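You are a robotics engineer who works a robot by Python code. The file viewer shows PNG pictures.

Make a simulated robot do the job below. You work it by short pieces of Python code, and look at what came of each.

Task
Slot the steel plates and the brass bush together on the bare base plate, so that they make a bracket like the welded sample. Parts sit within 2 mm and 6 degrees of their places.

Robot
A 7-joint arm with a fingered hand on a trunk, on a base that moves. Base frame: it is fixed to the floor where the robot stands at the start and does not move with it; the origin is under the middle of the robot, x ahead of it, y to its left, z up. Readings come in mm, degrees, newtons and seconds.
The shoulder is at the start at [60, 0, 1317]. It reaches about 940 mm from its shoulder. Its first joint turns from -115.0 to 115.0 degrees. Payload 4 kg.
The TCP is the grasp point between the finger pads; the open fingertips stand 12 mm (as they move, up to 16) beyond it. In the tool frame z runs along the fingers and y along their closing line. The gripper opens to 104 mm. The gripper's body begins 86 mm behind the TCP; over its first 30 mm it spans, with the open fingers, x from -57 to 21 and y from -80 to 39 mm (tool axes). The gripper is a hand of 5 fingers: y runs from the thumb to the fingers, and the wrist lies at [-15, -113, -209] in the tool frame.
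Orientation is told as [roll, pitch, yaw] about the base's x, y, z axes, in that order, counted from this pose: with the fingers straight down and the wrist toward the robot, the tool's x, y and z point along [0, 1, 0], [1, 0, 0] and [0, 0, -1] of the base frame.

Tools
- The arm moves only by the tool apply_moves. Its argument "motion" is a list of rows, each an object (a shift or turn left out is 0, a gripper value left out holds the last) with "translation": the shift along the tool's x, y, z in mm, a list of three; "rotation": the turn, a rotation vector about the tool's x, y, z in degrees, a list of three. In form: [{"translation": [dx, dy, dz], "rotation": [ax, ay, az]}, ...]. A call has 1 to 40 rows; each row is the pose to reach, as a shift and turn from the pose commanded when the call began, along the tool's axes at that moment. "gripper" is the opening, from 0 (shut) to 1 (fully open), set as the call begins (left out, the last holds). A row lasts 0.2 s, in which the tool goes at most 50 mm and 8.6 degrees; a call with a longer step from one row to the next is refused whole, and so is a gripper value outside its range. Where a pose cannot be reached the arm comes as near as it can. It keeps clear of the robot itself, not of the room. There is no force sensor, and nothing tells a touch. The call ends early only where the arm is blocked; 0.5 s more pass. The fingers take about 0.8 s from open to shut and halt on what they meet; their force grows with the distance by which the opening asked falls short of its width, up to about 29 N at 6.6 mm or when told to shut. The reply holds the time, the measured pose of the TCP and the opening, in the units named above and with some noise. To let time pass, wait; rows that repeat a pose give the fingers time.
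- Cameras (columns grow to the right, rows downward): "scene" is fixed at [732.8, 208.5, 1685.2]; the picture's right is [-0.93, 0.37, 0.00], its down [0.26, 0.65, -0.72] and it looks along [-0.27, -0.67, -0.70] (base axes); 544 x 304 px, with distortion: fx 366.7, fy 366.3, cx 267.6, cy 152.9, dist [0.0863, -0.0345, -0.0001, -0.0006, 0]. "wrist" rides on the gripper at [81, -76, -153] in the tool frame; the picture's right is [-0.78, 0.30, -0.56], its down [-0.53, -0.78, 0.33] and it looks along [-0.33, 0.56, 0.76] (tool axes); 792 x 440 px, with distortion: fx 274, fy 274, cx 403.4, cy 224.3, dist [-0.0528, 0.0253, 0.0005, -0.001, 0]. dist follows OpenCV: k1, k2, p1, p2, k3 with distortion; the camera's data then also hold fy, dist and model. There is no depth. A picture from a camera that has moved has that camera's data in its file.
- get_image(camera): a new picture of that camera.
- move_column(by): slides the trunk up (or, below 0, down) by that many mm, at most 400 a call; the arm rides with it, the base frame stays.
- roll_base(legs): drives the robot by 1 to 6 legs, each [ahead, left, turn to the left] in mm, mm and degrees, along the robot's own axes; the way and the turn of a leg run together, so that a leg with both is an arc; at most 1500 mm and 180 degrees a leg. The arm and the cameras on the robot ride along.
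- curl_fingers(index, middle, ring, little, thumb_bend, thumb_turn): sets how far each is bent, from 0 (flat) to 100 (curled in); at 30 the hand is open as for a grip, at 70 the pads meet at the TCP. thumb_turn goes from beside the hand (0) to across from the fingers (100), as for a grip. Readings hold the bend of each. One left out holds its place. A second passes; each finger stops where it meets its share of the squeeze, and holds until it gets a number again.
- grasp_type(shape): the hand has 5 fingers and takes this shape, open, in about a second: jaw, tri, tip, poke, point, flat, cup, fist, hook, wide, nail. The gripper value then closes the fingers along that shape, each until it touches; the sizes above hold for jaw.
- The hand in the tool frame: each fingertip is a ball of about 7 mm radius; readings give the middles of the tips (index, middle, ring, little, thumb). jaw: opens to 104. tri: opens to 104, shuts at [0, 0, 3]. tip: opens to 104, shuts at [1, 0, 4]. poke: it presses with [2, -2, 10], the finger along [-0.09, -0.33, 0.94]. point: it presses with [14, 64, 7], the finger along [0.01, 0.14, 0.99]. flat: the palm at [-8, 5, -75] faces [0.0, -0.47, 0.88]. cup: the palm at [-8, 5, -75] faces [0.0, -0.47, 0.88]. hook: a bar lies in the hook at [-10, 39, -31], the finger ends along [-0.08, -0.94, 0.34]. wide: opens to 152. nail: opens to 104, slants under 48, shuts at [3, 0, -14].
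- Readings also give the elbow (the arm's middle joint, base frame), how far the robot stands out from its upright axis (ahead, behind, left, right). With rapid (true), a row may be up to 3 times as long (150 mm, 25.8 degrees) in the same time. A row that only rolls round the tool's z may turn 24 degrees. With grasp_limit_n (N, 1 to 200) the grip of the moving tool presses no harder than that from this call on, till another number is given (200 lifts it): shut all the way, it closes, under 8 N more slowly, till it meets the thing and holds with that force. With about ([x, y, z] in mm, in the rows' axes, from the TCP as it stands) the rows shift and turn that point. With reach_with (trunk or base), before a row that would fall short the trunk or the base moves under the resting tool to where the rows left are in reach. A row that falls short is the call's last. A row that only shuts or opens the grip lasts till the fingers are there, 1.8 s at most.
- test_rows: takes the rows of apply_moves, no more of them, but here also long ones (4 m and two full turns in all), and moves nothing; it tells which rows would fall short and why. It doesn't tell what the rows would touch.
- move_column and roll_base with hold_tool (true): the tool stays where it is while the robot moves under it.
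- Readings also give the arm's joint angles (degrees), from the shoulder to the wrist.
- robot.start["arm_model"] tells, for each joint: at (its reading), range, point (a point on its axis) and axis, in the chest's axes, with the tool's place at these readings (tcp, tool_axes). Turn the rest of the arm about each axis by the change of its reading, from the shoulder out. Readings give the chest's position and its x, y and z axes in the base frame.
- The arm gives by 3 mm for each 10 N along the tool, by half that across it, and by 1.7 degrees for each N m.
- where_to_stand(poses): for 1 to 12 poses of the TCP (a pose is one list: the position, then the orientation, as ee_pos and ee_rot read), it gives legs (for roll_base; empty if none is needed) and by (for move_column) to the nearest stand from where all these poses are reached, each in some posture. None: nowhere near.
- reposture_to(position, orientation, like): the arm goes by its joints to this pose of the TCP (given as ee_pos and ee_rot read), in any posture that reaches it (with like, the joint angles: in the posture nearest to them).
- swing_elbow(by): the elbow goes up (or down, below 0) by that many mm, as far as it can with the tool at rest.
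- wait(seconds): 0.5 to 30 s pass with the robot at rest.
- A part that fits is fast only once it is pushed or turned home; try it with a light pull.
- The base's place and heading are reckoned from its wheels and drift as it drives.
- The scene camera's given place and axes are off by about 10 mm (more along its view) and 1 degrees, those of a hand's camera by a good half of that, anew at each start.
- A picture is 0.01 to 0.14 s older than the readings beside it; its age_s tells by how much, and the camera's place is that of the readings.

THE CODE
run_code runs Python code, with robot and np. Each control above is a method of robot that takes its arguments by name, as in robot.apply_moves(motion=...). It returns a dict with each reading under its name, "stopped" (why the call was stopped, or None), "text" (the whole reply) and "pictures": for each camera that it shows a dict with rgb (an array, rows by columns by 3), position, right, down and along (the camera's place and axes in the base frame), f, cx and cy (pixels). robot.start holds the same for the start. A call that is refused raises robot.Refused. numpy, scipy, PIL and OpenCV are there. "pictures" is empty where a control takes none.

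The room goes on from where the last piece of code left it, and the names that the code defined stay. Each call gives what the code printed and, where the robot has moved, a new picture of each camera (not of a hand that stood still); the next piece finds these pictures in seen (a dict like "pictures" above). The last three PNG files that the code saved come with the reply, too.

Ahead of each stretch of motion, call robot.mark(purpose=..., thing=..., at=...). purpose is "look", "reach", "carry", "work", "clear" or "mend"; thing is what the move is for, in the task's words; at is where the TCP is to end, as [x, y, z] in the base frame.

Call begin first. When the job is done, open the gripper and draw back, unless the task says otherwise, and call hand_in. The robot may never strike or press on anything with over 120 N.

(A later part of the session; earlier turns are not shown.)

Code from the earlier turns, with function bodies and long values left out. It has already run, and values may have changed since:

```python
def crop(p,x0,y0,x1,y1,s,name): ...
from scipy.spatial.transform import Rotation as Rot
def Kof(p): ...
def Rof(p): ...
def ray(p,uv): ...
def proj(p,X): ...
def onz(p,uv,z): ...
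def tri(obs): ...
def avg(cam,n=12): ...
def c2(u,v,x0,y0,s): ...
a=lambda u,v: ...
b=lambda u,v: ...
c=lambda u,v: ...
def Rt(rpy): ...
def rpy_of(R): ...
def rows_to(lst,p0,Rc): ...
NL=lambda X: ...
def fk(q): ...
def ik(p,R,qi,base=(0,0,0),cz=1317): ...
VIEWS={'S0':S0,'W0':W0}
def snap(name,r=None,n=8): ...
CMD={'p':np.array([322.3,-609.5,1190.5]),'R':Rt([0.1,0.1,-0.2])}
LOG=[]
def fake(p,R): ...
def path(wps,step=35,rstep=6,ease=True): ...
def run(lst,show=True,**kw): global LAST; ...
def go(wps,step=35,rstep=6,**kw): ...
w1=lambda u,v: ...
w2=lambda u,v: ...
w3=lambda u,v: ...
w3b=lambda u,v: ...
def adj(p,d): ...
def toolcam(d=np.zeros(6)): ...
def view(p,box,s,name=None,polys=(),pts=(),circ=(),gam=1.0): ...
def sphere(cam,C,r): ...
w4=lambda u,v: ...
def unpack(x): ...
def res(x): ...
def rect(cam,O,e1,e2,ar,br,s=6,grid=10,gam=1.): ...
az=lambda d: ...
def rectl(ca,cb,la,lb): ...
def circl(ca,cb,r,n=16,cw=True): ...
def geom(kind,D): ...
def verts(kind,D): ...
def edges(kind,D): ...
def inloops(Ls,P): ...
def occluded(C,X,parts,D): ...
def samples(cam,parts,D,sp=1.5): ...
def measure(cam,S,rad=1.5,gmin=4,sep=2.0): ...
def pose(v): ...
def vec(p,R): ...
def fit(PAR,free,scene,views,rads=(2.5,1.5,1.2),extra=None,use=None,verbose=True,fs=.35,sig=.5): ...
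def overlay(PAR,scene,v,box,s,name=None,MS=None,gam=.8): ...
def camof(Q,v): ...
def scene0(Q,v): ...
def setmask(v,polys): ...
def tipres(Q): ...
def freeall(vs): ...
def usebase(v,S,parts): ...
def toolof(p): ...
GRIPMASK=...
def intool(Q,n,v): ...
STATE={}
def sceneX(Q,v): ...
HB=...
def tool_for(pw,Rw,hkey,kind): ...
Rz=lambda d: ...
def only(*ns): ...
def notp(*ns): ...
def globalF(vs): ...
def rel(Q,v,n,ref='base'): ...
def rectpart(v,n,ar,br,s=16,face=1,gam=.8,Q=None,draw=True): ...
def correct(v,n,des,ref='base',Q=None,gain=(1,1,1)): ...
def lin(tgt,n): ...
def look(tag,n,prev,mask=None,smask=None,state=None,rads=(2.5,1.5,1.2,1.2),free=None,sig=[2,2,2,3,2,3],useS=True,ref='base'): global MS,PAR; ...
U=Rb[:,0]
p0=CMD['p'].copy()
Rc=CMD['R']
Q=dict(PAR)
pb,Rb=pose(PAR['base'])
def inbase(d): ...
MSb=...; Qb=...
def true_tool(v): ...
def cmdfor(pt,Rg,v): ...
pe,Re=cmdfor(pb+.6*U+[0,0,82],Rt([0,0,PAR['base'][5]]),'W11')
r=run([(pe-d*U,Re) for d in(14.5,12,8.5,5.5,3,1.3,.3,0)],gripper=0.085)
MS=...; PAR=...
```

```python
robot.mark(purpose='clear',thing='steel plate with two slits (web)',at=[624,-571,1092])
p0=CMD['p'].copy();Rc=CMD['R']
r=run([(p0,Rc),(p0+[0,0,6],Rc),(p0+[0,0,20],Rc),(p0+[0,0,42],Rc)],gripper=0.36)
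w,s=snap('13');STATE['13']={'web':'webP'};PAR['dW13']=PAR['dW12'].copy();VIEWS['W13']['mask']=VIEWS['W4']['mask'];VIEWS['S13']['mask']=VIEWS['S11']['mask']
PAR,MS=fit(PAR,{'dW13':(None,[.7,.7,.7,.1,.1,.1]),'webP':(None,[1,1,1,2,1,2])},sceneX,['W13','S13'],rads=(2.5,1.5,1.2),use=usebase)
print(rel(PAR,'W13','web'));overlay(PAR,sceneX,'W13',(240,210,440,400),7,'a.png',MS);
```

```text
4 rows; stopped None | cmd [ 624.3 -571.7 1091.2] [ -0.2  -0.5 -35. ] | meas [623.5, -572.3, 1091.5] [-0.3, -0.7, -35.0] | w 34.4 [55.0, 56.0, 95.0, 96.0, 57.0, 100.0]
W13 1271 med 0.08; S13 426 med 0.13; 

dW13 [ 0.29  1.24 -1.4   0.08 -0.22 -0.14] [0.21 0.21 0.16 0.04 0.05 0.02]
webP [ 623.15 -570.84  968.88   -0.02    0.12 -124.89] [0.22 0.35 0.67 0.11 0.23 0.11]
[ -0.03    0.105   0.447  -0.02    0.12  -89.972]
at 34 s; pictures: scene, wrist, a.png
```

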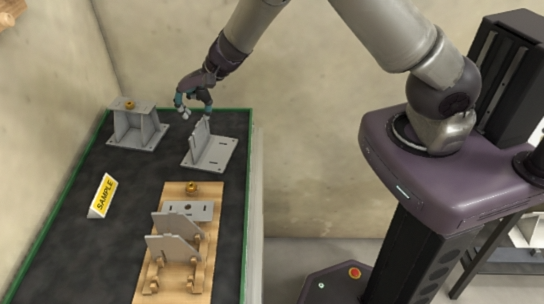

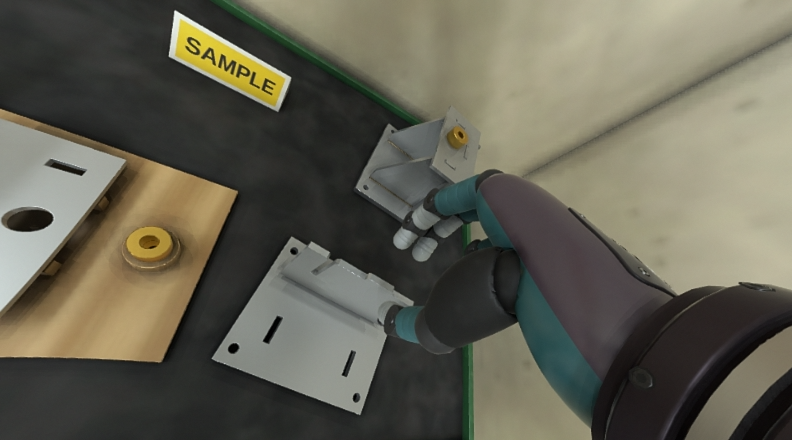

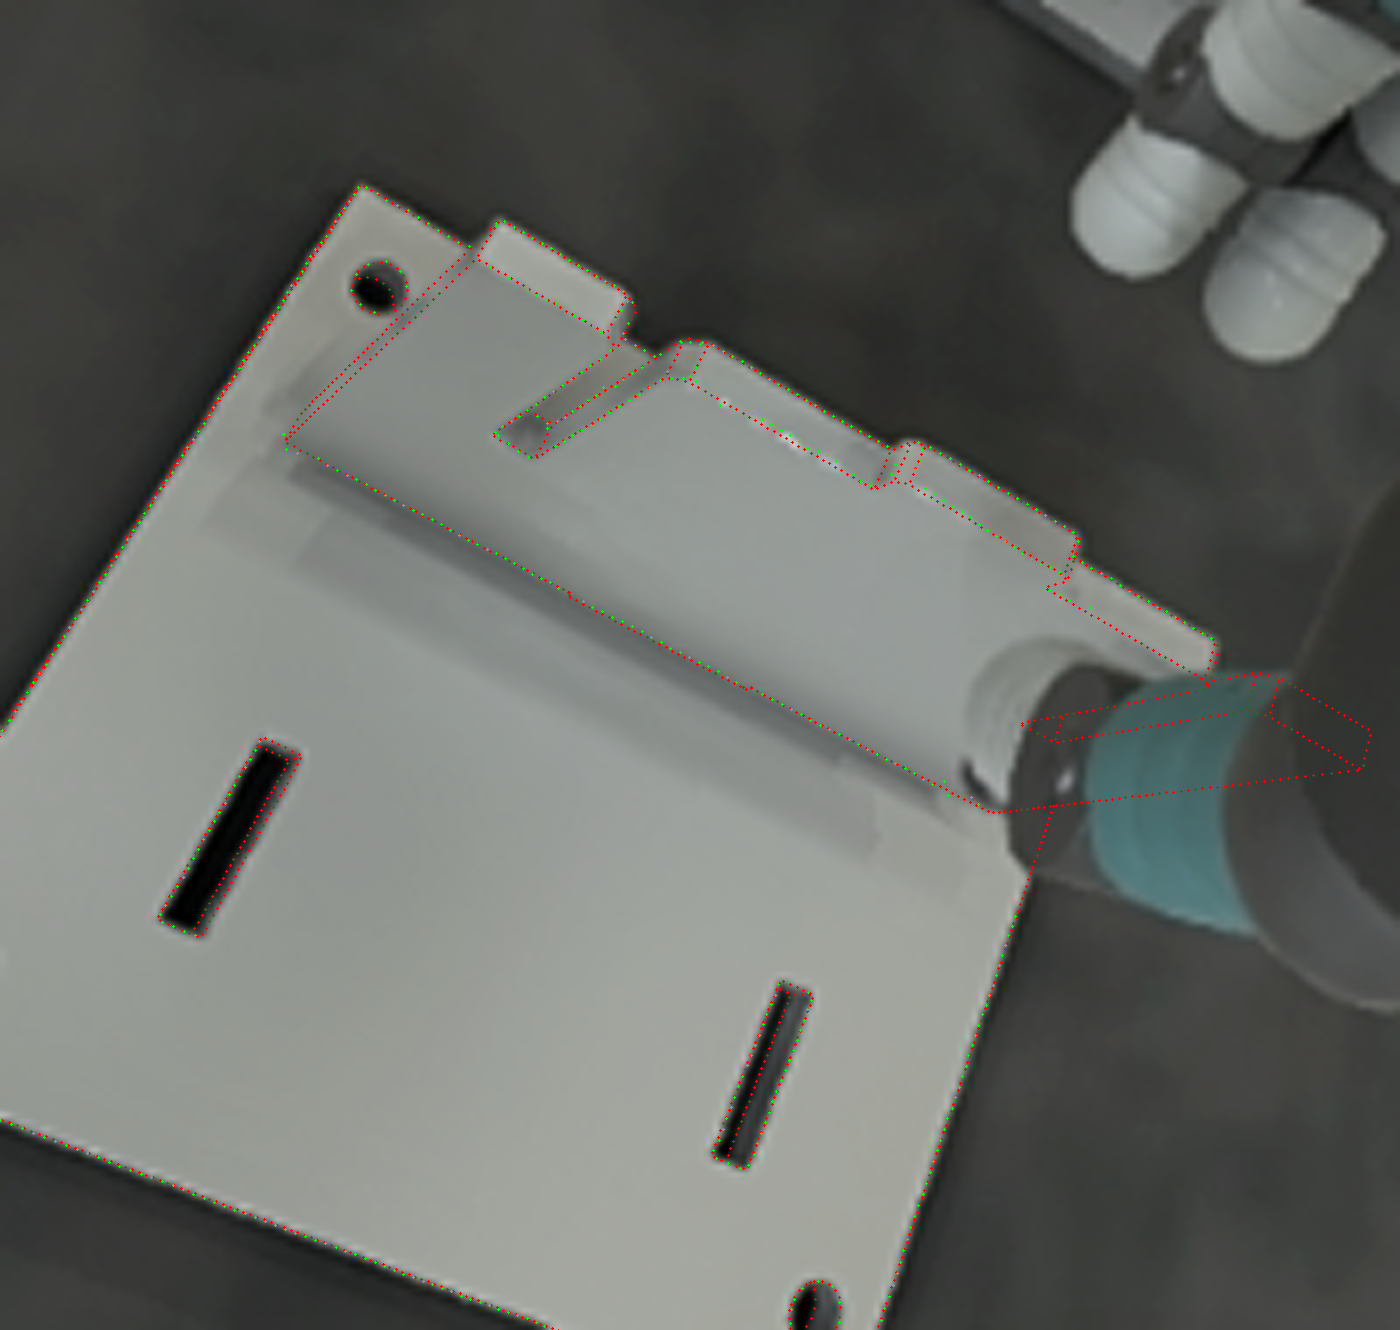

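```python
ALLV=['S0','W0','W1','W2','W3','W4','W5','W6','S6','W7','S7','W8','W9','W10','W11','W13','S13']
def seat(Q,keys):
    o=[];pb,Rb=pose(Q['base'])
    for k in keys:
        p,R=pose(Q[k]);d=vec(Rb.T@(p-pb),Rb.T@R);o+=[d[2]/.05,d[3]/.1,d[4]/.05]
    return np.array(o)
PAR,MS=fit(PAR,globalF(ALLV),sceneX,ALLV,rads=(1.3,1.2),extra=lambda Q:np.r_[tipres(Q),seat(Q,['webP'])],use=usebase)
print(rel(PAR,'W13','web'))
for v in('4','5','6','7','8','9','10','11','13'):
    rd=VIEWS['W'+v]['read'];lg=[l for l in LOG if l[2]['clock']==rd['clock']][-1];p,R=true_tool('W'+v)
    print(v,(p-lg[0]).round(2),(rpy_of(R)-rpy_of(lg[1])).round(2),(p-rd['ee_pos']).round(2))
```

```text
S0 560 med 0.15; W0 449 med 0.08; W1 559 med 0.11; W2 752 med 0.13; W3 1092 med 0.10; W4 730 med 0.09; W5 780 med 0.11; W6 786 med 0.10; S6 418 med 0.12; W7 1400 med 0.08; S7 436 med 0.13; W8 930 med 0.09; W9 953 med 0.10; W10 959 med 0.11; W11 1265 med 0.08; W13 1287 med 0.07; S13 423 med 0.13; 
gv 40.13(0.05), H 89.75(0.16), slit 5.99(0.04), wW 120.22(0.16), wbt 29.81(0.55), wtt 23.23(0.13), hb 6.89(0.16), ht 5.89(0.06), t 4.88(0.02), gb 48.86(0.10), gbt 22.63(0.42), gt 18.96(0.11), gtt 15.65(0.21), gtoe 74.49(0.16), gbk 24.99(0.13), gfr 38.94(0.14), gth 18.19(0.30), bu 25.27(0.08), bh 12.06(0.04), bL 120.56(0.15), bW 140.63(0.16), sw 5.83(0.05), swl 31.24(0.38), sgl 23.92(0.11), bhr 3.94(0.03), tu 12.02(0.11), tL 57.84(0.12), tW 120.29(0.16), tsw 5.94(0.05), tswl 25.04(0.47), tsgl 17.04(0.08), th 22.97(0.12), thr 8.55(0.03), tt 4.95(0.04), ur 11.61(0.02), uri 5.38(0.02), uh 14.50(0.16), bhv 10.07(0.05), biasW 0.06(0.01), biasS 0.13(0.02)
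he [-0.13  1.47  0.42  0.29 -0.18 -0.33] [0.24 0.24 0.47 0.05 0.04 0.05]
sc [ 7.32 -3.68  8.93  0.38 -0.57 -1.03] [1.12 1.08 1.15 0.06 0.06 0.07]
dW0 [ 2.04 -0.64  0.39 -0.05  0.03 -0.03] [1.11 1.06 0.94 0.09 0.09 0.06]
dW1 [0.51 0.01 0.1  0.01 0.04 0.03] [0.45 0.46 0.46 0.05 0.05 0.04]
dW2 [-0.08 -0.25  0.54 -0.07 -0.02  0.07] [0.35 0.36 0.31 0.05 0.05 0.03]
dW3 [ 0.02  0.08  0.18 -0.06  0.11  0.03] [0.32 0.34 0.25 0.05 0.05 0.03]
dW4 [-0.36  0.07 -0.15  0.01 -0.05 -0.03] [0.36 0.34 0.31 0.05 0.06 0.05]
dW5 [-0.1   0.27  0.21  0.04  0.06  0.02] [0.35 0.34 0.33 0.05 0.06 0.05]
dW6 [ 0.35  0.25  1.1  -0.02 -0.02 -0.05] [0.39 0.37 0.34 0.05 0.06 0.05]
dW7 [-0.24 -0.21  0.56 -0.    0.03  0.06] [0.26 0.27 0.23 0.04 0.05 0.03]
dW8 [ 0.48  0.32 -0.1   0.01  0.02  0.04] [0.3  0.29 0.24 0.05 0.05 0.04]
dW9 [-0.06 -0.2  -0.92  0.02 -0.02  0.02] [0.29 0.29 0.24 0.05 0.05 0.04]
dW10 [ 0.36  0.42 -0.23 -0.03  0.02 -0.02] [0.29 0.29 0.24 0.05 0.05 0.04]
dW11 [ 0.68  0.22 -0.2  -0.01 -0.02 -0.04] [0.28 0.29 0.24 0.04 0.05 0.04]
dW13 [-0.52  0.33 -0.89  0.05 -0.09 -0.13] [0.27 0.28 0.24 0.04 0.05 0.03]
base [ 624.08 -571.76  967.39    0.      0.    -34.88] [0.32 0.33 0.6  0.06]
top [ 711.29 -351.78  977.45    0.      0.     69.57] [0.34 0.3  0.62 0.07]
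web [ 769.93 -194.46  974.81   -0.12    0.    -20.46] [0.45 0.4  0.67 0.09 0.1 ]
g1 [ 754.69 -306.44  975.15   -0.08    0.    -20.48] [0.39 0.32 0.64 0.06 0.08]
g2 [ 774.13 -254.85  974.98   -0.1     0.    -20.49] [0.43 0.36 0.65 0.06 0.08]
bush [ 682.47 -428.82  978.67    0.      0.      0.  ] [0.31 0.28 0.63]
web5 [ 769.76 -194.2   974.78    2.37    0.08  -20.42] [0.49 0.41 0.78 0.1  0.13 0.12]
h_6 [-1.22 -4.1  77.63  1.04 -0.05 -1.19] [0.29 0.28 0.61 0.08 0.09 0.1 ]
h_7 [-1.64 -6.43 78.26  3.25  0.42 -2.07] [0.31 0.29 0.64 0.09 0.12 0.11]
h_8 [-1.6  -7.01 78.    3.54  0.42 -2.44] [0.31 0.29 0.65 0.09 0.12 0.11]
h_9 [-1.59 -7.77 78.13  4.24  0.53 -2.75] [0.32 0.29 0.67 0.1  0.14 0.12]
h_10 [-1.78 -6.39 78.    3.15  0.33 -2.65] [0.32 0.3  0.66 0.11 0.14 0.13]
webL [ 624.17 -571.02  967.66   10.75    0.24 -124.58] [0.42 0.53 1.06 0.13 0.26 0.18]
webP [ 624.05 -571.7   967.39   -0.      0.   -124.87] [0.32 0.35 0.6  0.07 0.05 0.1 ]
[ -0.065   0.033   0.001  -0.003   0.    -89.993]
4 [-1.21  1.97  1.72] [0.24 0.02 0.18] [ 0.59  1.17 -0.58]
5 [-0.67  2.09  0.57] [ 0.03 -0.02  0.16] [-0.86  2.01 -1.01]
6 [-0.54  0.61  1.32] [-0.09  0.06  0.15] [ 0.61  1.23 -0.66]
7 [-0.05  0.78  0.84] [ 0.04 -0.02  0.03] [ 0.59 -0.5  -0.25]
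8 [0.09 0.87 1.28] [0.   0.22 0.35] [-0.14  0.56 -0.76]
9 [1.27 0.18 0.59] [0.09 0.46 0.05] [ 1.25  0.44 -1.09]
10 [1.1  0.46 2.54] [0.09 0.29 0.04] [ 0.47  0.73 -0.73]
11 [0.19 0.31 0.89] [0.14 0.38 0.03] [ 1.46 -1.01 -0.99]
13 [-0.35 -0.82  0.4 ] [ 0.09 -0.09  0.08] [ 0.44 -0.17  0.06]
at 34 s; pictures: none, as the robot has not moved
```

```python
def gus_grasp(n):
    p,R=pose(PAR[n]);Rg=Rt([0,0,PAR[n][5]+90-.15]);return p+R@[-26,2.3,PAR['H']-12.5]-[-.8,1.6,1.2],Rg
pg,Rg=gus_grasp('g2');print(pg)
robot.mark(purpose='reach',thing='first steel gusset plate',at=pg.tolist())
lst=path([([680,-420,1112],Rt([0,0,20])),(pg+[-6,-14,56],Rt([0,0,66])),(pg+[0,0,32],Rg),(pg,Rg)],step=30,rstep=6.8)
for p,R in lst[-9:]:print(p.round(1),rpy_of(R).round(1))
r=run(lst)
w,s=snap('14');STATE['14']={'web':'webP'};PAR['dW14']=np.zeros(6);VIEWS['W14']['mask']=VIEWS['W4']['mask']
PAR,MS=fit(PAR,{'dW14':(np.zeros(6),[.7,.7,.7,.1,.1,.1])},sceneX,['W14'],rads=(2.5,1.5,1.2),use=usebase)
print(intool(PAR,'g2','W14'));overlay(PAR,sceneX,'W14',(250,190,480,420),6,'a.png',MS);
```

```text
[ 751.428 -245.067 1051.021]
[ 694.5 -383.  1111.8] [ 0.   0.  31.5]
[ 705.  -356.8 1111.5] [ 0.   0.  39.2]
[ 715.8 -330.3 1110.9] [ 0.   0.  46.8]
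[ 726.4 -304.7 1110.1] [ 0.   0.  53.9]
[ 736.2 -281.2 1108.9] [ 0.   0.  60.3]
[ 744.6 -261.  1107.2] [-0.  -0.  65.5]
[ 751.4 -245.1 1084.4] [ 0.   0.  69.3]
[ 751.4 -245.1 1062.3] [ 0.   0.  69.4]
[ 751.4 -245.1 1051. ] [ 0.   0.  69.4]
18 rows; stopped None | cmd [ 751.4 -245.1 1051. ] [ 0.   0.  69.4] | meas [750.8, -244.4, 1052.5] [0.0, -0.2, 69.5] | w 34.6 [55.0, 56.0, 95.0, 96.0, 57.0, 100.0]
W14 628 med 0.13; 

dW14 [-0.21 -0.69 -0.55 -0.01  0.05 -0.02] [0.22 0.12 0.11 0.04 0.06 0.04]
(array([-26.072,  -3.693,  76.484]), array([[-1.   , -0.001,  0.   ],
       [-0.001,  1.   ,  0.004],
       [-0.   ,  0.004, -1.   ]]))
at 39 s; pictures: scene, wrist, a.png
```

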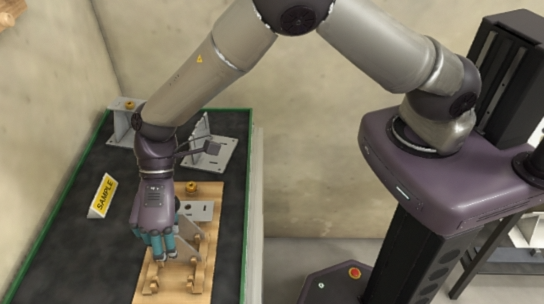

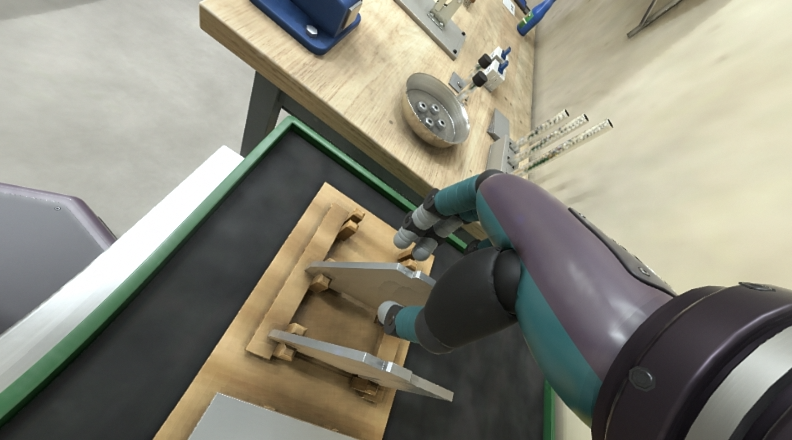

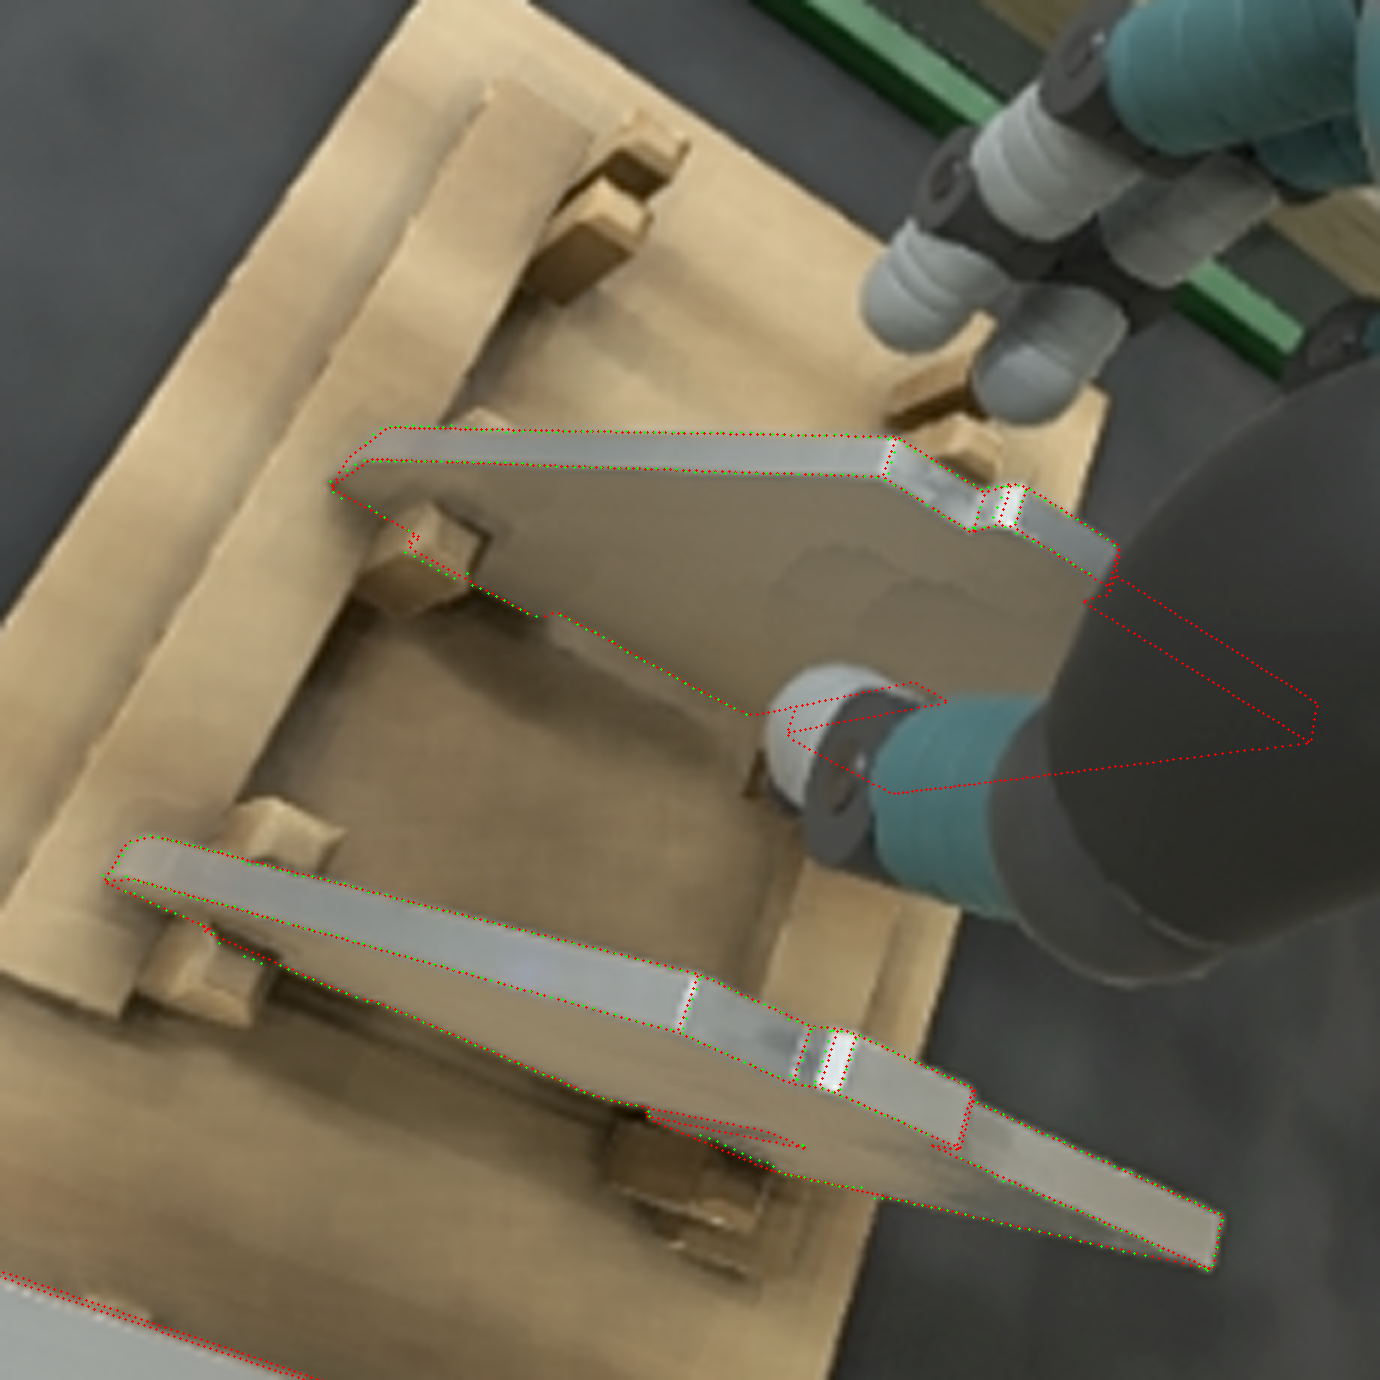

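```python
r=run([(CMD['p'],CMD['R'])],gripper=0)
robot.mark(purpose='carry',thing='first steel gusset plate',at=[626,-524,1044])
p0=CMD['p'].copy();Rc=CMD['R']
r=run([(p0+[0,0,dz],Rc) for dz in(6,16,32,58,88,110,120)])
q,S_=intool(PAR,'g2','W14');PAR['h_14']=vec(q,S_@HB['gus'].T)+[0,-1,0,1,0,0];STATE['14x']={'web':'webP','g2':'h_14'}
VIEWS['W14x']=VIEWS['W6'];VIEWS['S14x']=VIEWS['S6']
look('15','g2','14x',rads=(3,2,1.2,1.2),useS=False)
overlay(PAR,sceneX,'W15',(280,200,460,350),8,'a.png',MS);overlay(PAR,sceneX,'S15',(110,170,240,280),9,'b.png',MS);
```

```text
1 rows; stopped None | cmd [ 751.4 -245.1 1051. ] [ 0.   0.  69.4] | meas [751.1, -244.7, 1052.4] [0.0, -0.2, 69.4] | w 0.0 [69.0, 71.0, 97.0, 98.0, 69.0, 100.0]
7 rows; stopped None | cmd [ 751.4 -245.1 1171. ] [ 0.   0.  69.4] | meas [749.7, -243.6, 1174.3] [0.0, -0.2, 69.5] | w 0.0 [69.0, 71.0, 100.0, 100.0, 69.0, 100.0]
W15 790 med 0.17; 

dW15 [-0.09  0.45  0.84  0.09  0.08  0.05] [0.39 0.25 0.38 0.05 0.06 0.05]
h_15 [-24.68  -3.58  77.35   1.93   1.36  -3.08] [0.29 0.21 0.74 0.12 0.15 0.1 ]
tool [ 751.13 -242.77 1172.67] [ 0.03 -0.09 69.49] [[9.8, 3.6, 5.1], [-11.2, 4.1, 3.6]] [-0.2, -8.9, 2.8]
REL [-58.84 346.   127.27  -1.71   1.37  17.44]
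at 42 s; pictures: scene, wrist, a.png, b.png
```

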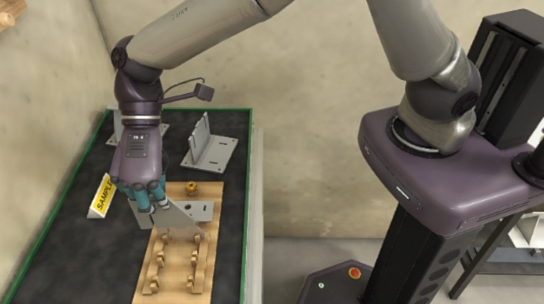

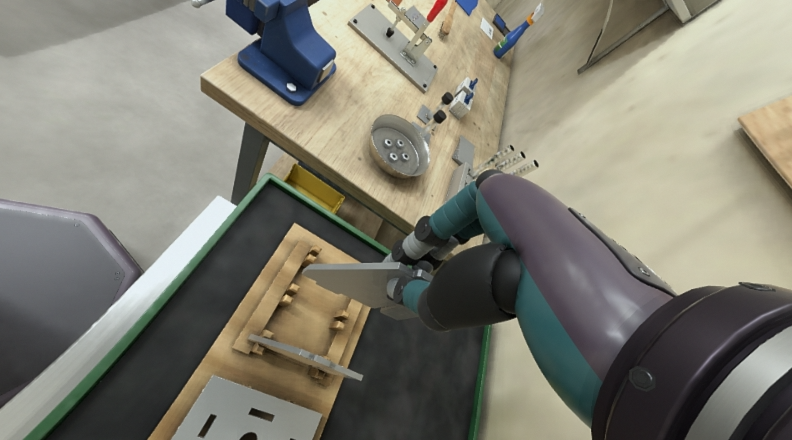

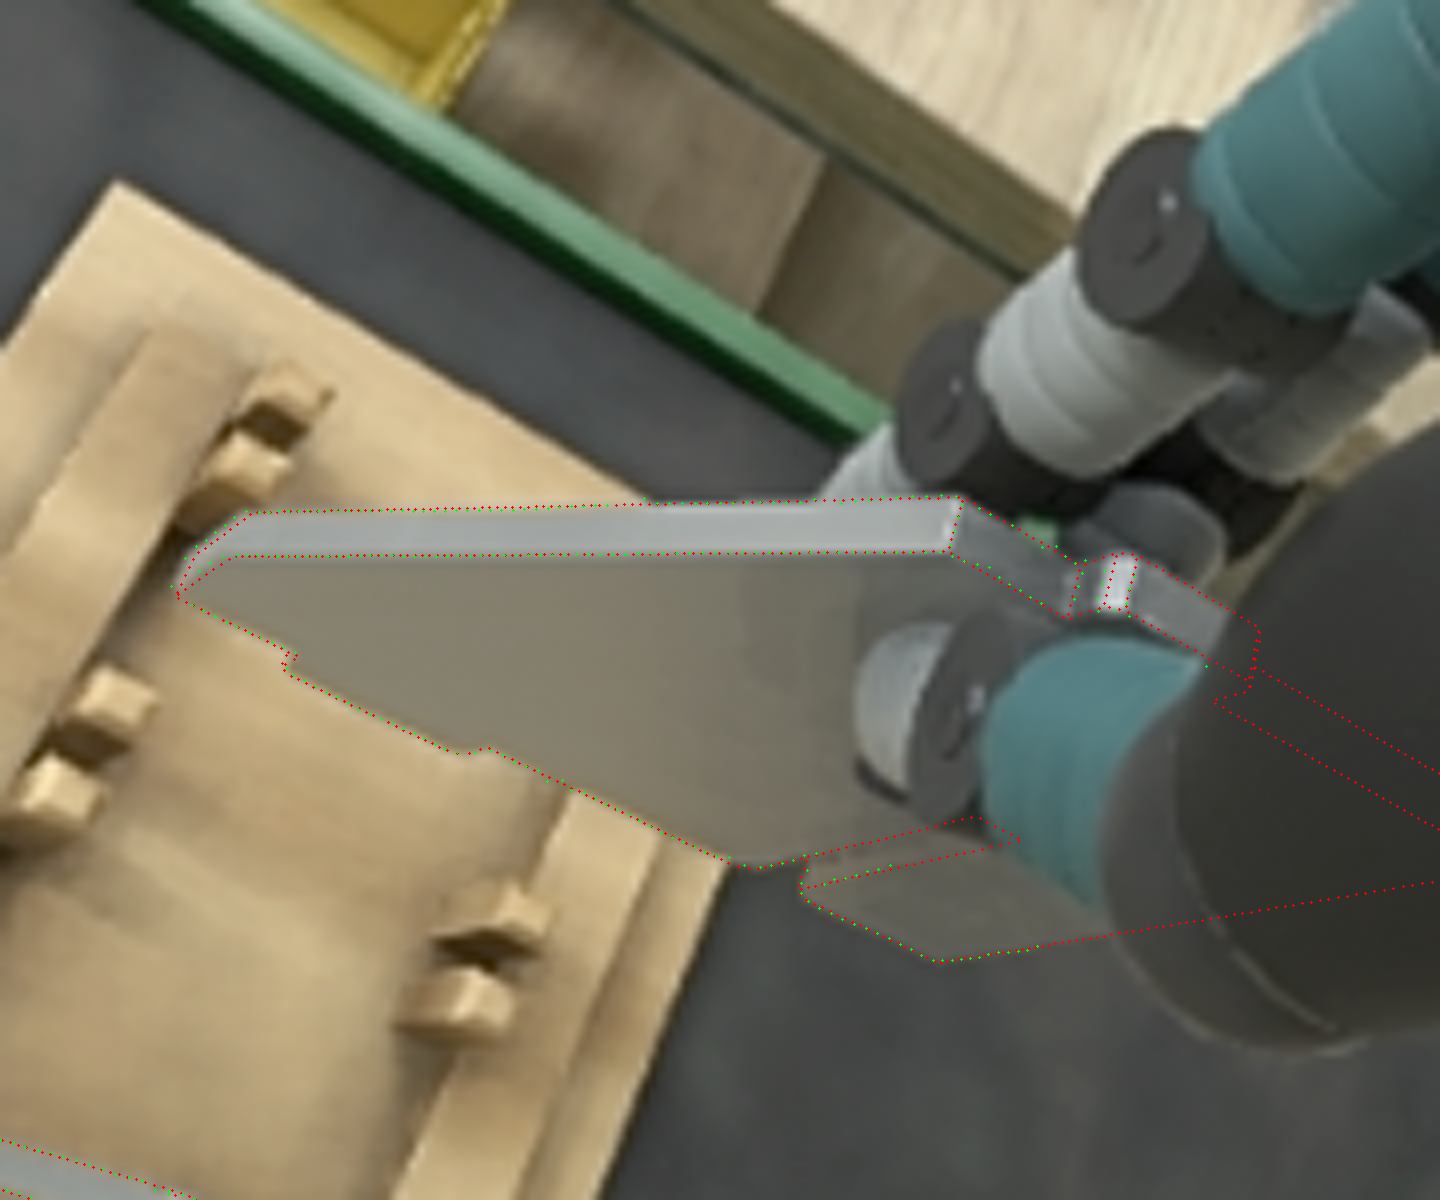

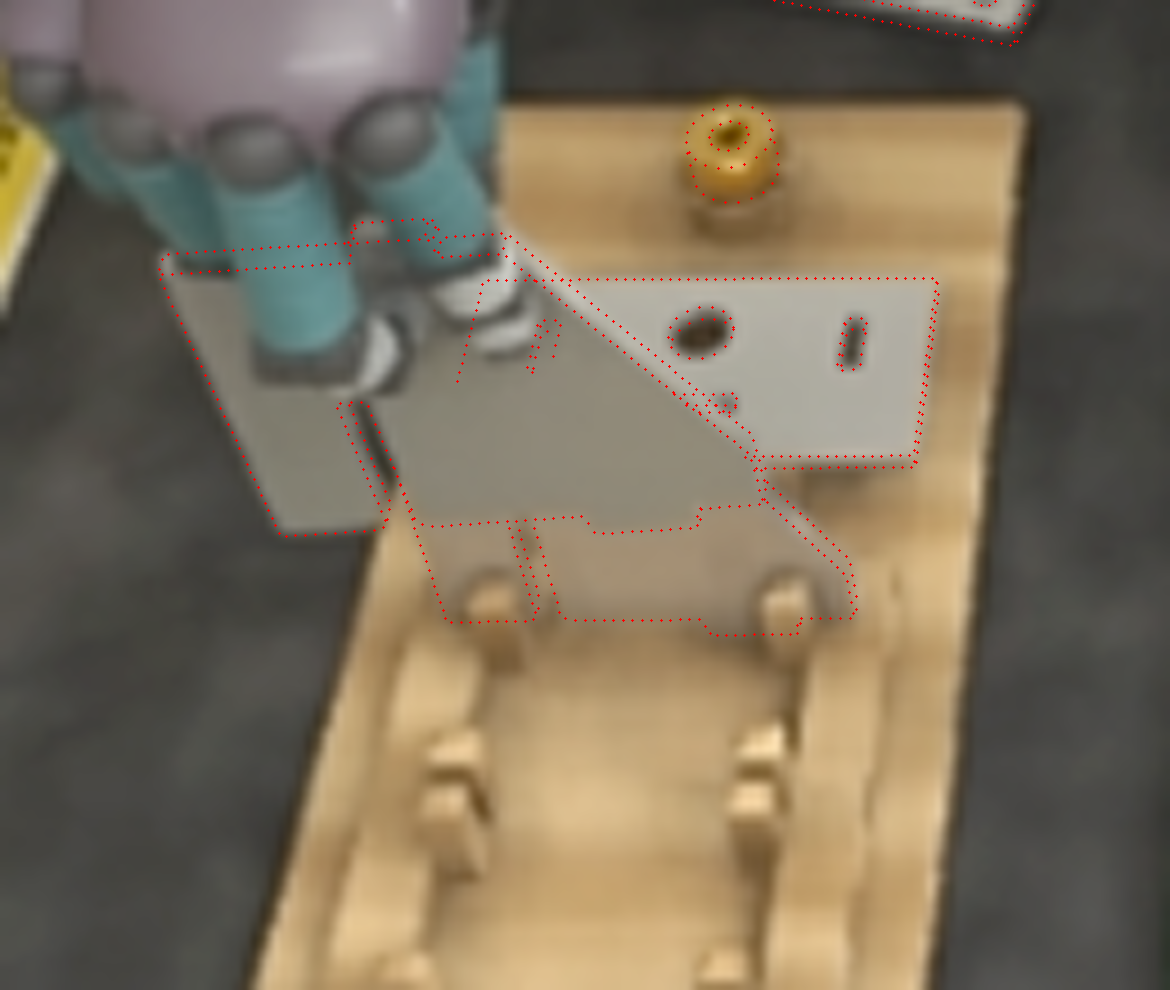

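```python
pb,Rb=pose(PAR['base']);U=Rb[:,0];V=Rb[:,1]
pt,Rtg=tool_for(pb+PAR['gv']*V+[0,0,PAR['H']+11],Rb,'h_15','gus');print(pt,rpy_of(Rtg))
r=go([((CMD['p']+pt)/2*[1,1,0]+[0,0,1172],Rt([0,0,61])),(pt-[-.3,.8,1.2],Rtg)],step=33)
look('16','g2','15',rads=(3,2,1.2,1.2),useS=False,free={'webP':(None,[.1,.1,.05,.3,.05,.1])})
overlay(PAR,sceneX,'W16',(270,220,460,400),7,'a.png',MS);overlay(PAR,sceneX,'S16',(160,70,260,190),10,'b.png',MS);print(rel(PAR,'W16','web'))
```

```text
[ 626.8   -521.918 1145.001] [-1.25  -1.997 52.043]
11 rows; stopped None | cmd [ 627.1 -522.7 1143.8] [-1.3 -2.  52. ] | meas [624.9, -523.9, 1145.6] [-1.2, -1.8, 51.9] | w 0.0 [70.0, 70.0, 100.0, 100.0, 69.0, 100.0]
W16 1171 med 0.12; 

dW16 [0.46 0.38 0.57 0.11 0.14 0.12] [0.34 0.28 0.1  0.04 0.05 0.03]
h_16 [-22.63  -1.74  76.6    0.74   2.62  -5.58] [0.46 0.34 1.06 0.18 0.28 0.21]
webP [ 624.11 -571.65  967.39    0.11   -0.01 -124.88] [0.08 0.07 0.05 0.08 0.04 0.07]
tool [ 625.35 -523.05 1145.53] [-1.26 -1.74 52.11] [[10.3, 3.2, 3.9], [-7.6, 6.1, 2.5]] [-0.9, -8.8, 3.0]
REL [ -1.59  40.77 102.06   1.07   1.18   2.54]
[ -0.043   0.114   0.007   0.105  -0.006 -90.002]
at 45 s; pictures: scene, wrist, a.png, b.png
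```

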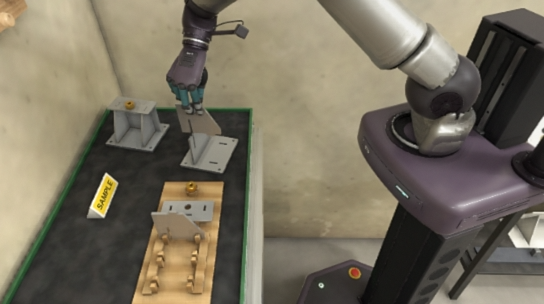

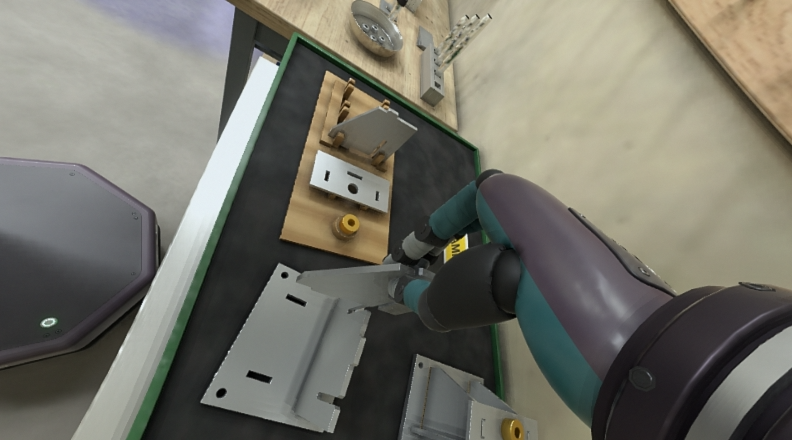

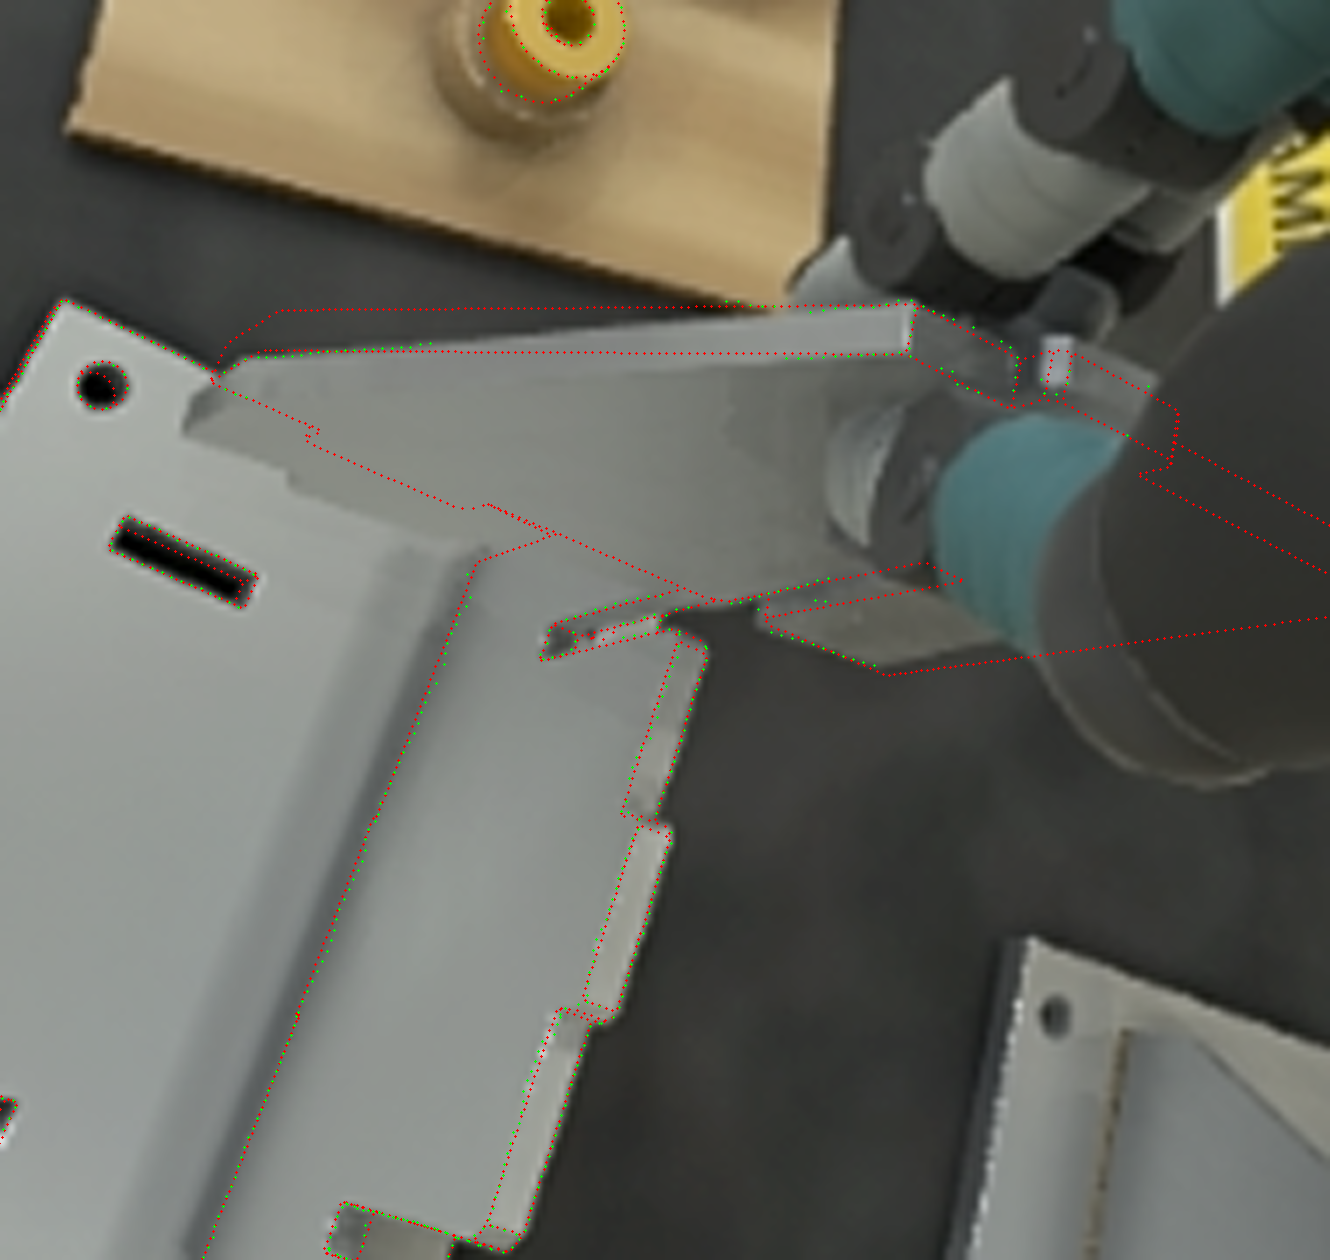

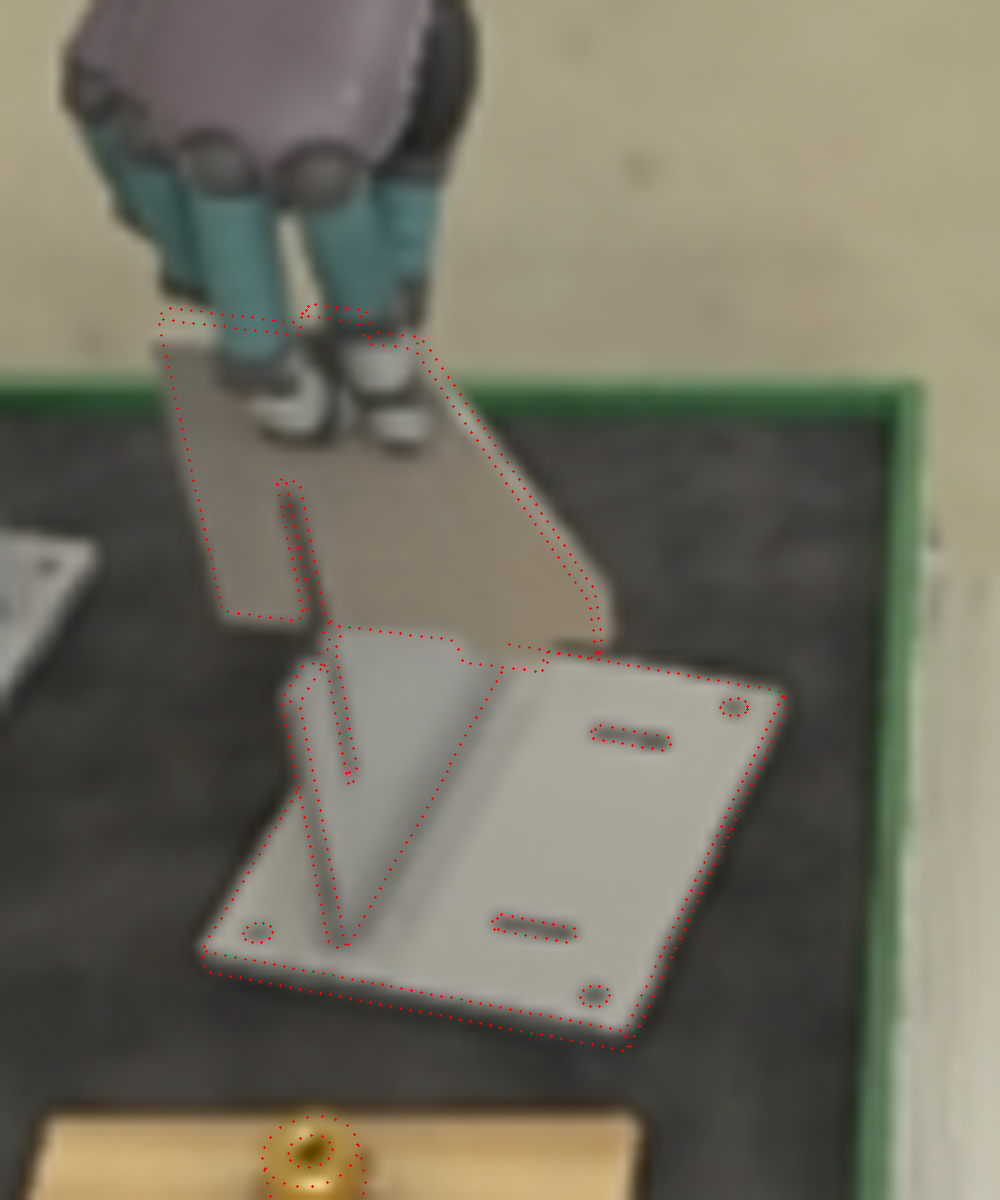

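```python
def rot_about(h,rx,ry,rz,c=(0,-2,3)):
    p,R=pose(h);dR=Rot.from_euler('xyz',[rx,ry,rz],degrees=True).as_matrix();c=np.array(c,float);return vec(c+dR@(p-c),dR@R)
def multi(tag,n,h0,cands,views,top=3):
    out=[]
    for cnd in cands:
        Q=dict(PAR);Q['h_'+tag]=rot_about(h0,*cnd)
        cam,parts,D=sceneX(Q,'W'+tag);S=samples(cam,{n:parts[n]},D,sp=2.5);S=measure(cam,S,2.5);VIEWS['W'+tag]['spl']=cam['spl']
        out.append((np.sum(S['ok']*np.minimum(S['g'],12)*np.exp(-S['d']**2/3)),cnd))
    out.sort(key=lambda t:-t[0]);best=None
    for sc,cnd in out[:top]:
        Q=dict(PAR);Q['h_'+tag]=rot_about(h0,*cnd)
        Q,M_=fit(Q,{'h_'+tag:(None,[3,3,2,3,3,3])},sceneX,views,rads=(3,2,1.2,1.2),use=only(n),verbose=False)
        score=sum((abs(M_[v]['r'])<.3).sum() for v in M_);print(cnd,round(sc),score,Q['h_'+tag].round(2))
        if best is None or score>best[0]:best=(score,Q,M_)
    return best[1],best[2]
setmask('S16',[[(160,40),(215,40),(205,100),(204,116),(183,115),(181,103),(170,98)]])
PAR,MS=multi('16','g2',PAR['h_15'],[(a_,b_,c_) for a_ in(-2,0,2,4) for b_ in(-2,0,2,4) for c_ in(-9,-7,-5,-3)],['W16','S16'])
print(rel(PAR,'W16','g2'));overlay(PAR,sceneX,'W16',(280,230,450,350),8,'a.png',MS);overlay(PAR,sceneX,'S16',(160,70,260,190),10,'b.png',MS);
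```

```text
(2, 4, -7) 1239 213 [-21.99  -2.58  78.45   3.55   3.68 -10.28]
(2, 2, -7) 1208 214 [-21.99  -2.58  78.43   3.55   3.67 -10.29]
(2, 0, -5) 1067 214 [-22.02  -2.58  78.4    3.54   3.64 -10.28]
[ -2.221  40.02  100.195  -1.86    2.08    7.266]
at 45 s; pictures: a.png, b.png
```

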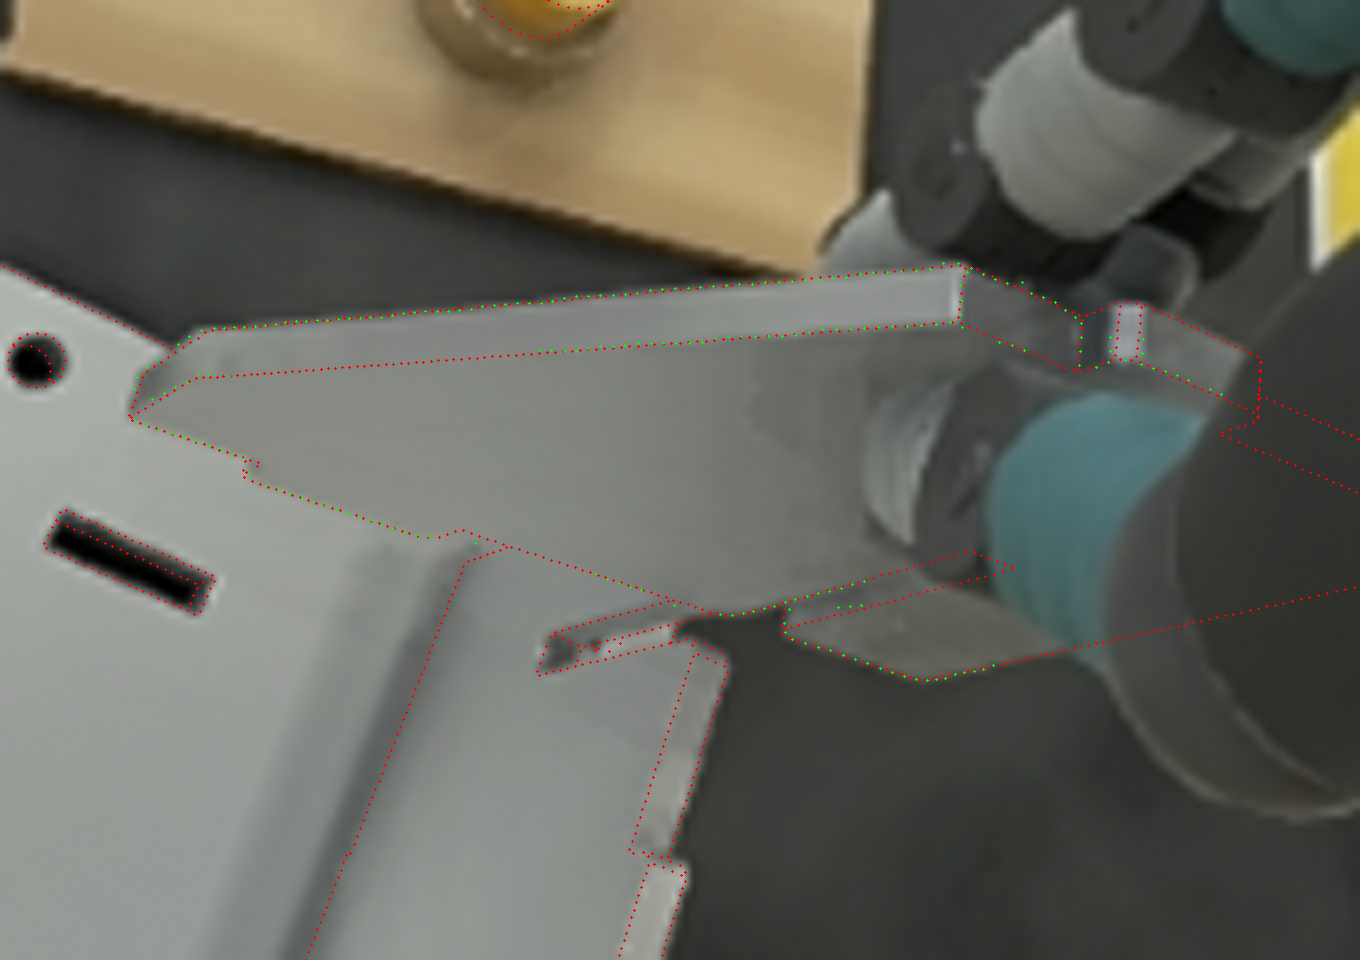

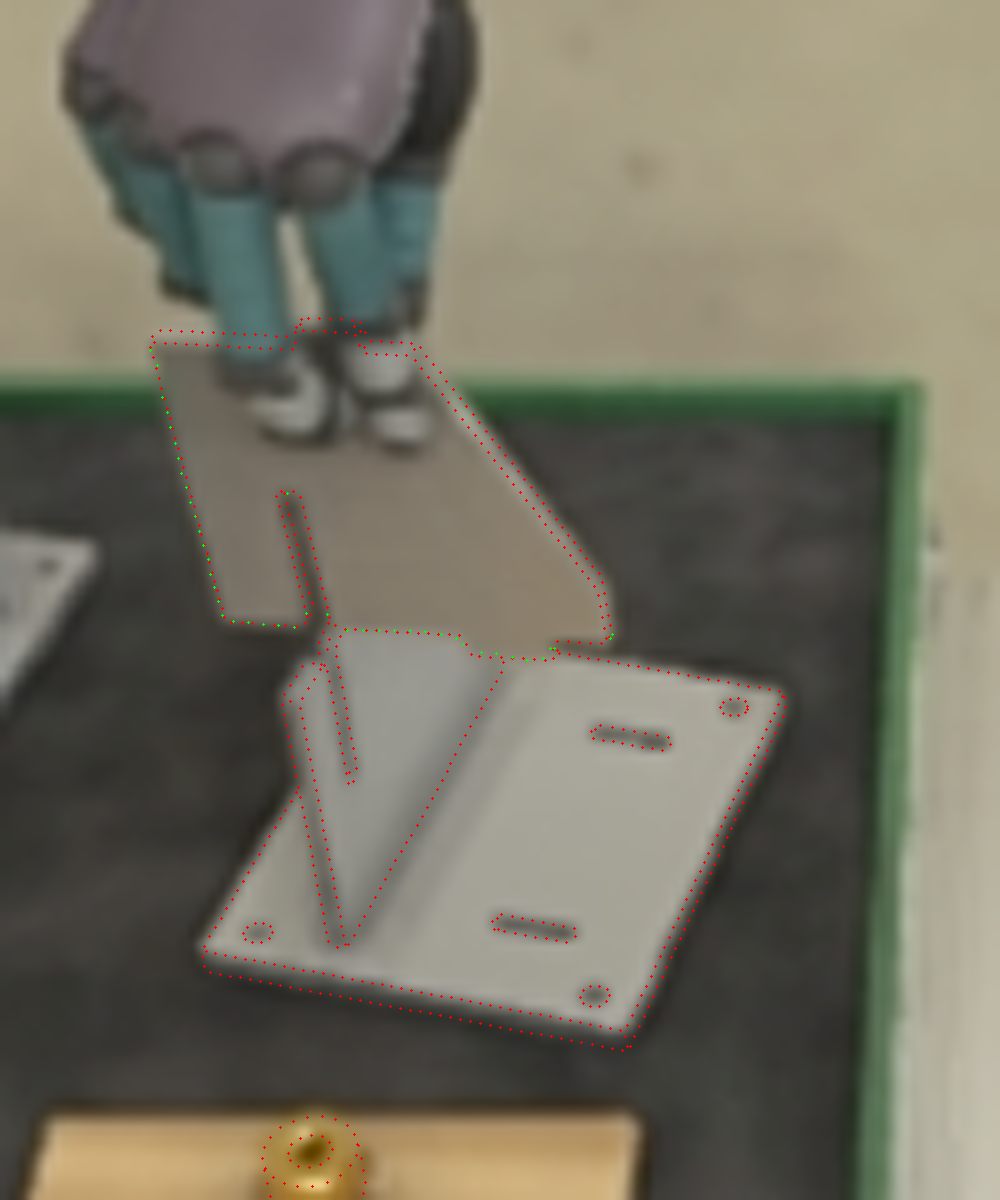

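```python
r=run(lin(correct('W16','g2',[0,PAR['gv']+.1,PAR['H']+5.5,0,0,0]),3))
w,s=snap('17');STATE['17']={'web':'webP','g2':'h_17'};PAR['h_17']=PAR['h_16'].copy();PAR['dW17']=np.zeros(6);VIEWS['W17']['mask']=VIEWS['W16']['mask'];VIEWS['S17']['mask']=VIEWS['S16']['mask']
PAR,MS=fit(PAR,{'dW17':(np.zeros(6),[.7,.7,.7,.12,.12,.12])},sceneX,['W17'],rads=(2.5,1.5,1.2),use=notp('g2'))
PAR,MS=multi('17','g2',PAR['h_16'],[(a_,b_,c_) for a_ in(-1.5,0,1.5) for b_ in(-1,0,1) for c_ in(-6,-4,-2,0,2)],['W17','S17'])
print(r['clock'],r['fingertips']);print(rel(PAR,'W17','g2'));overlay(PAR,sceneX,'W17',(280,230,450,350),8,'a.png',MS);overlay(PAR,sceneX,'S17',(160,70,260,190),10,'b.png',MS);
```

```text
3 rows; stopped None | cmd [ 627.4 -522.1 1138.1] [-3.  -4.2 44.8] | meas [627.2, -521.4, 1140.4] [-3.0, -4.2, 44.9] | w 0.0 [69.0, 70.0, 100.0, 100.0, 69.0, 100.0]
W17 1103 med 0.12; 

dW17 [0.78 0.09 0.16 0.08 0.11 0.03] [0.21 0.23 0.09 0.03 0.04 0.03]
(0, 0, 2) 1362 225 [-21.55  -3.03  78.73   3.59   3.77  -9.13]
(0, -1, 2) 1321 223 [-21.56  -3.03  78.72   3.59   3.76  -9.13]
(0, 1, 2) 1228 225 [-21.54  -3.03  78.75   3.59   3.79  -9.13]
47.3 [[10.3, 3.2, 3.9], [-7.6, 6.1, 2.5], [-24.8, -4.0, -65.1], [-37.1, -6.4, -71.0], [-0.1, -9.1, 3.3]]
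[ 0.241 40.457 94.168  0.013  0.14  -1.06 ]
at 47 s; pictures: scene, wrist, a.png, b.png
```

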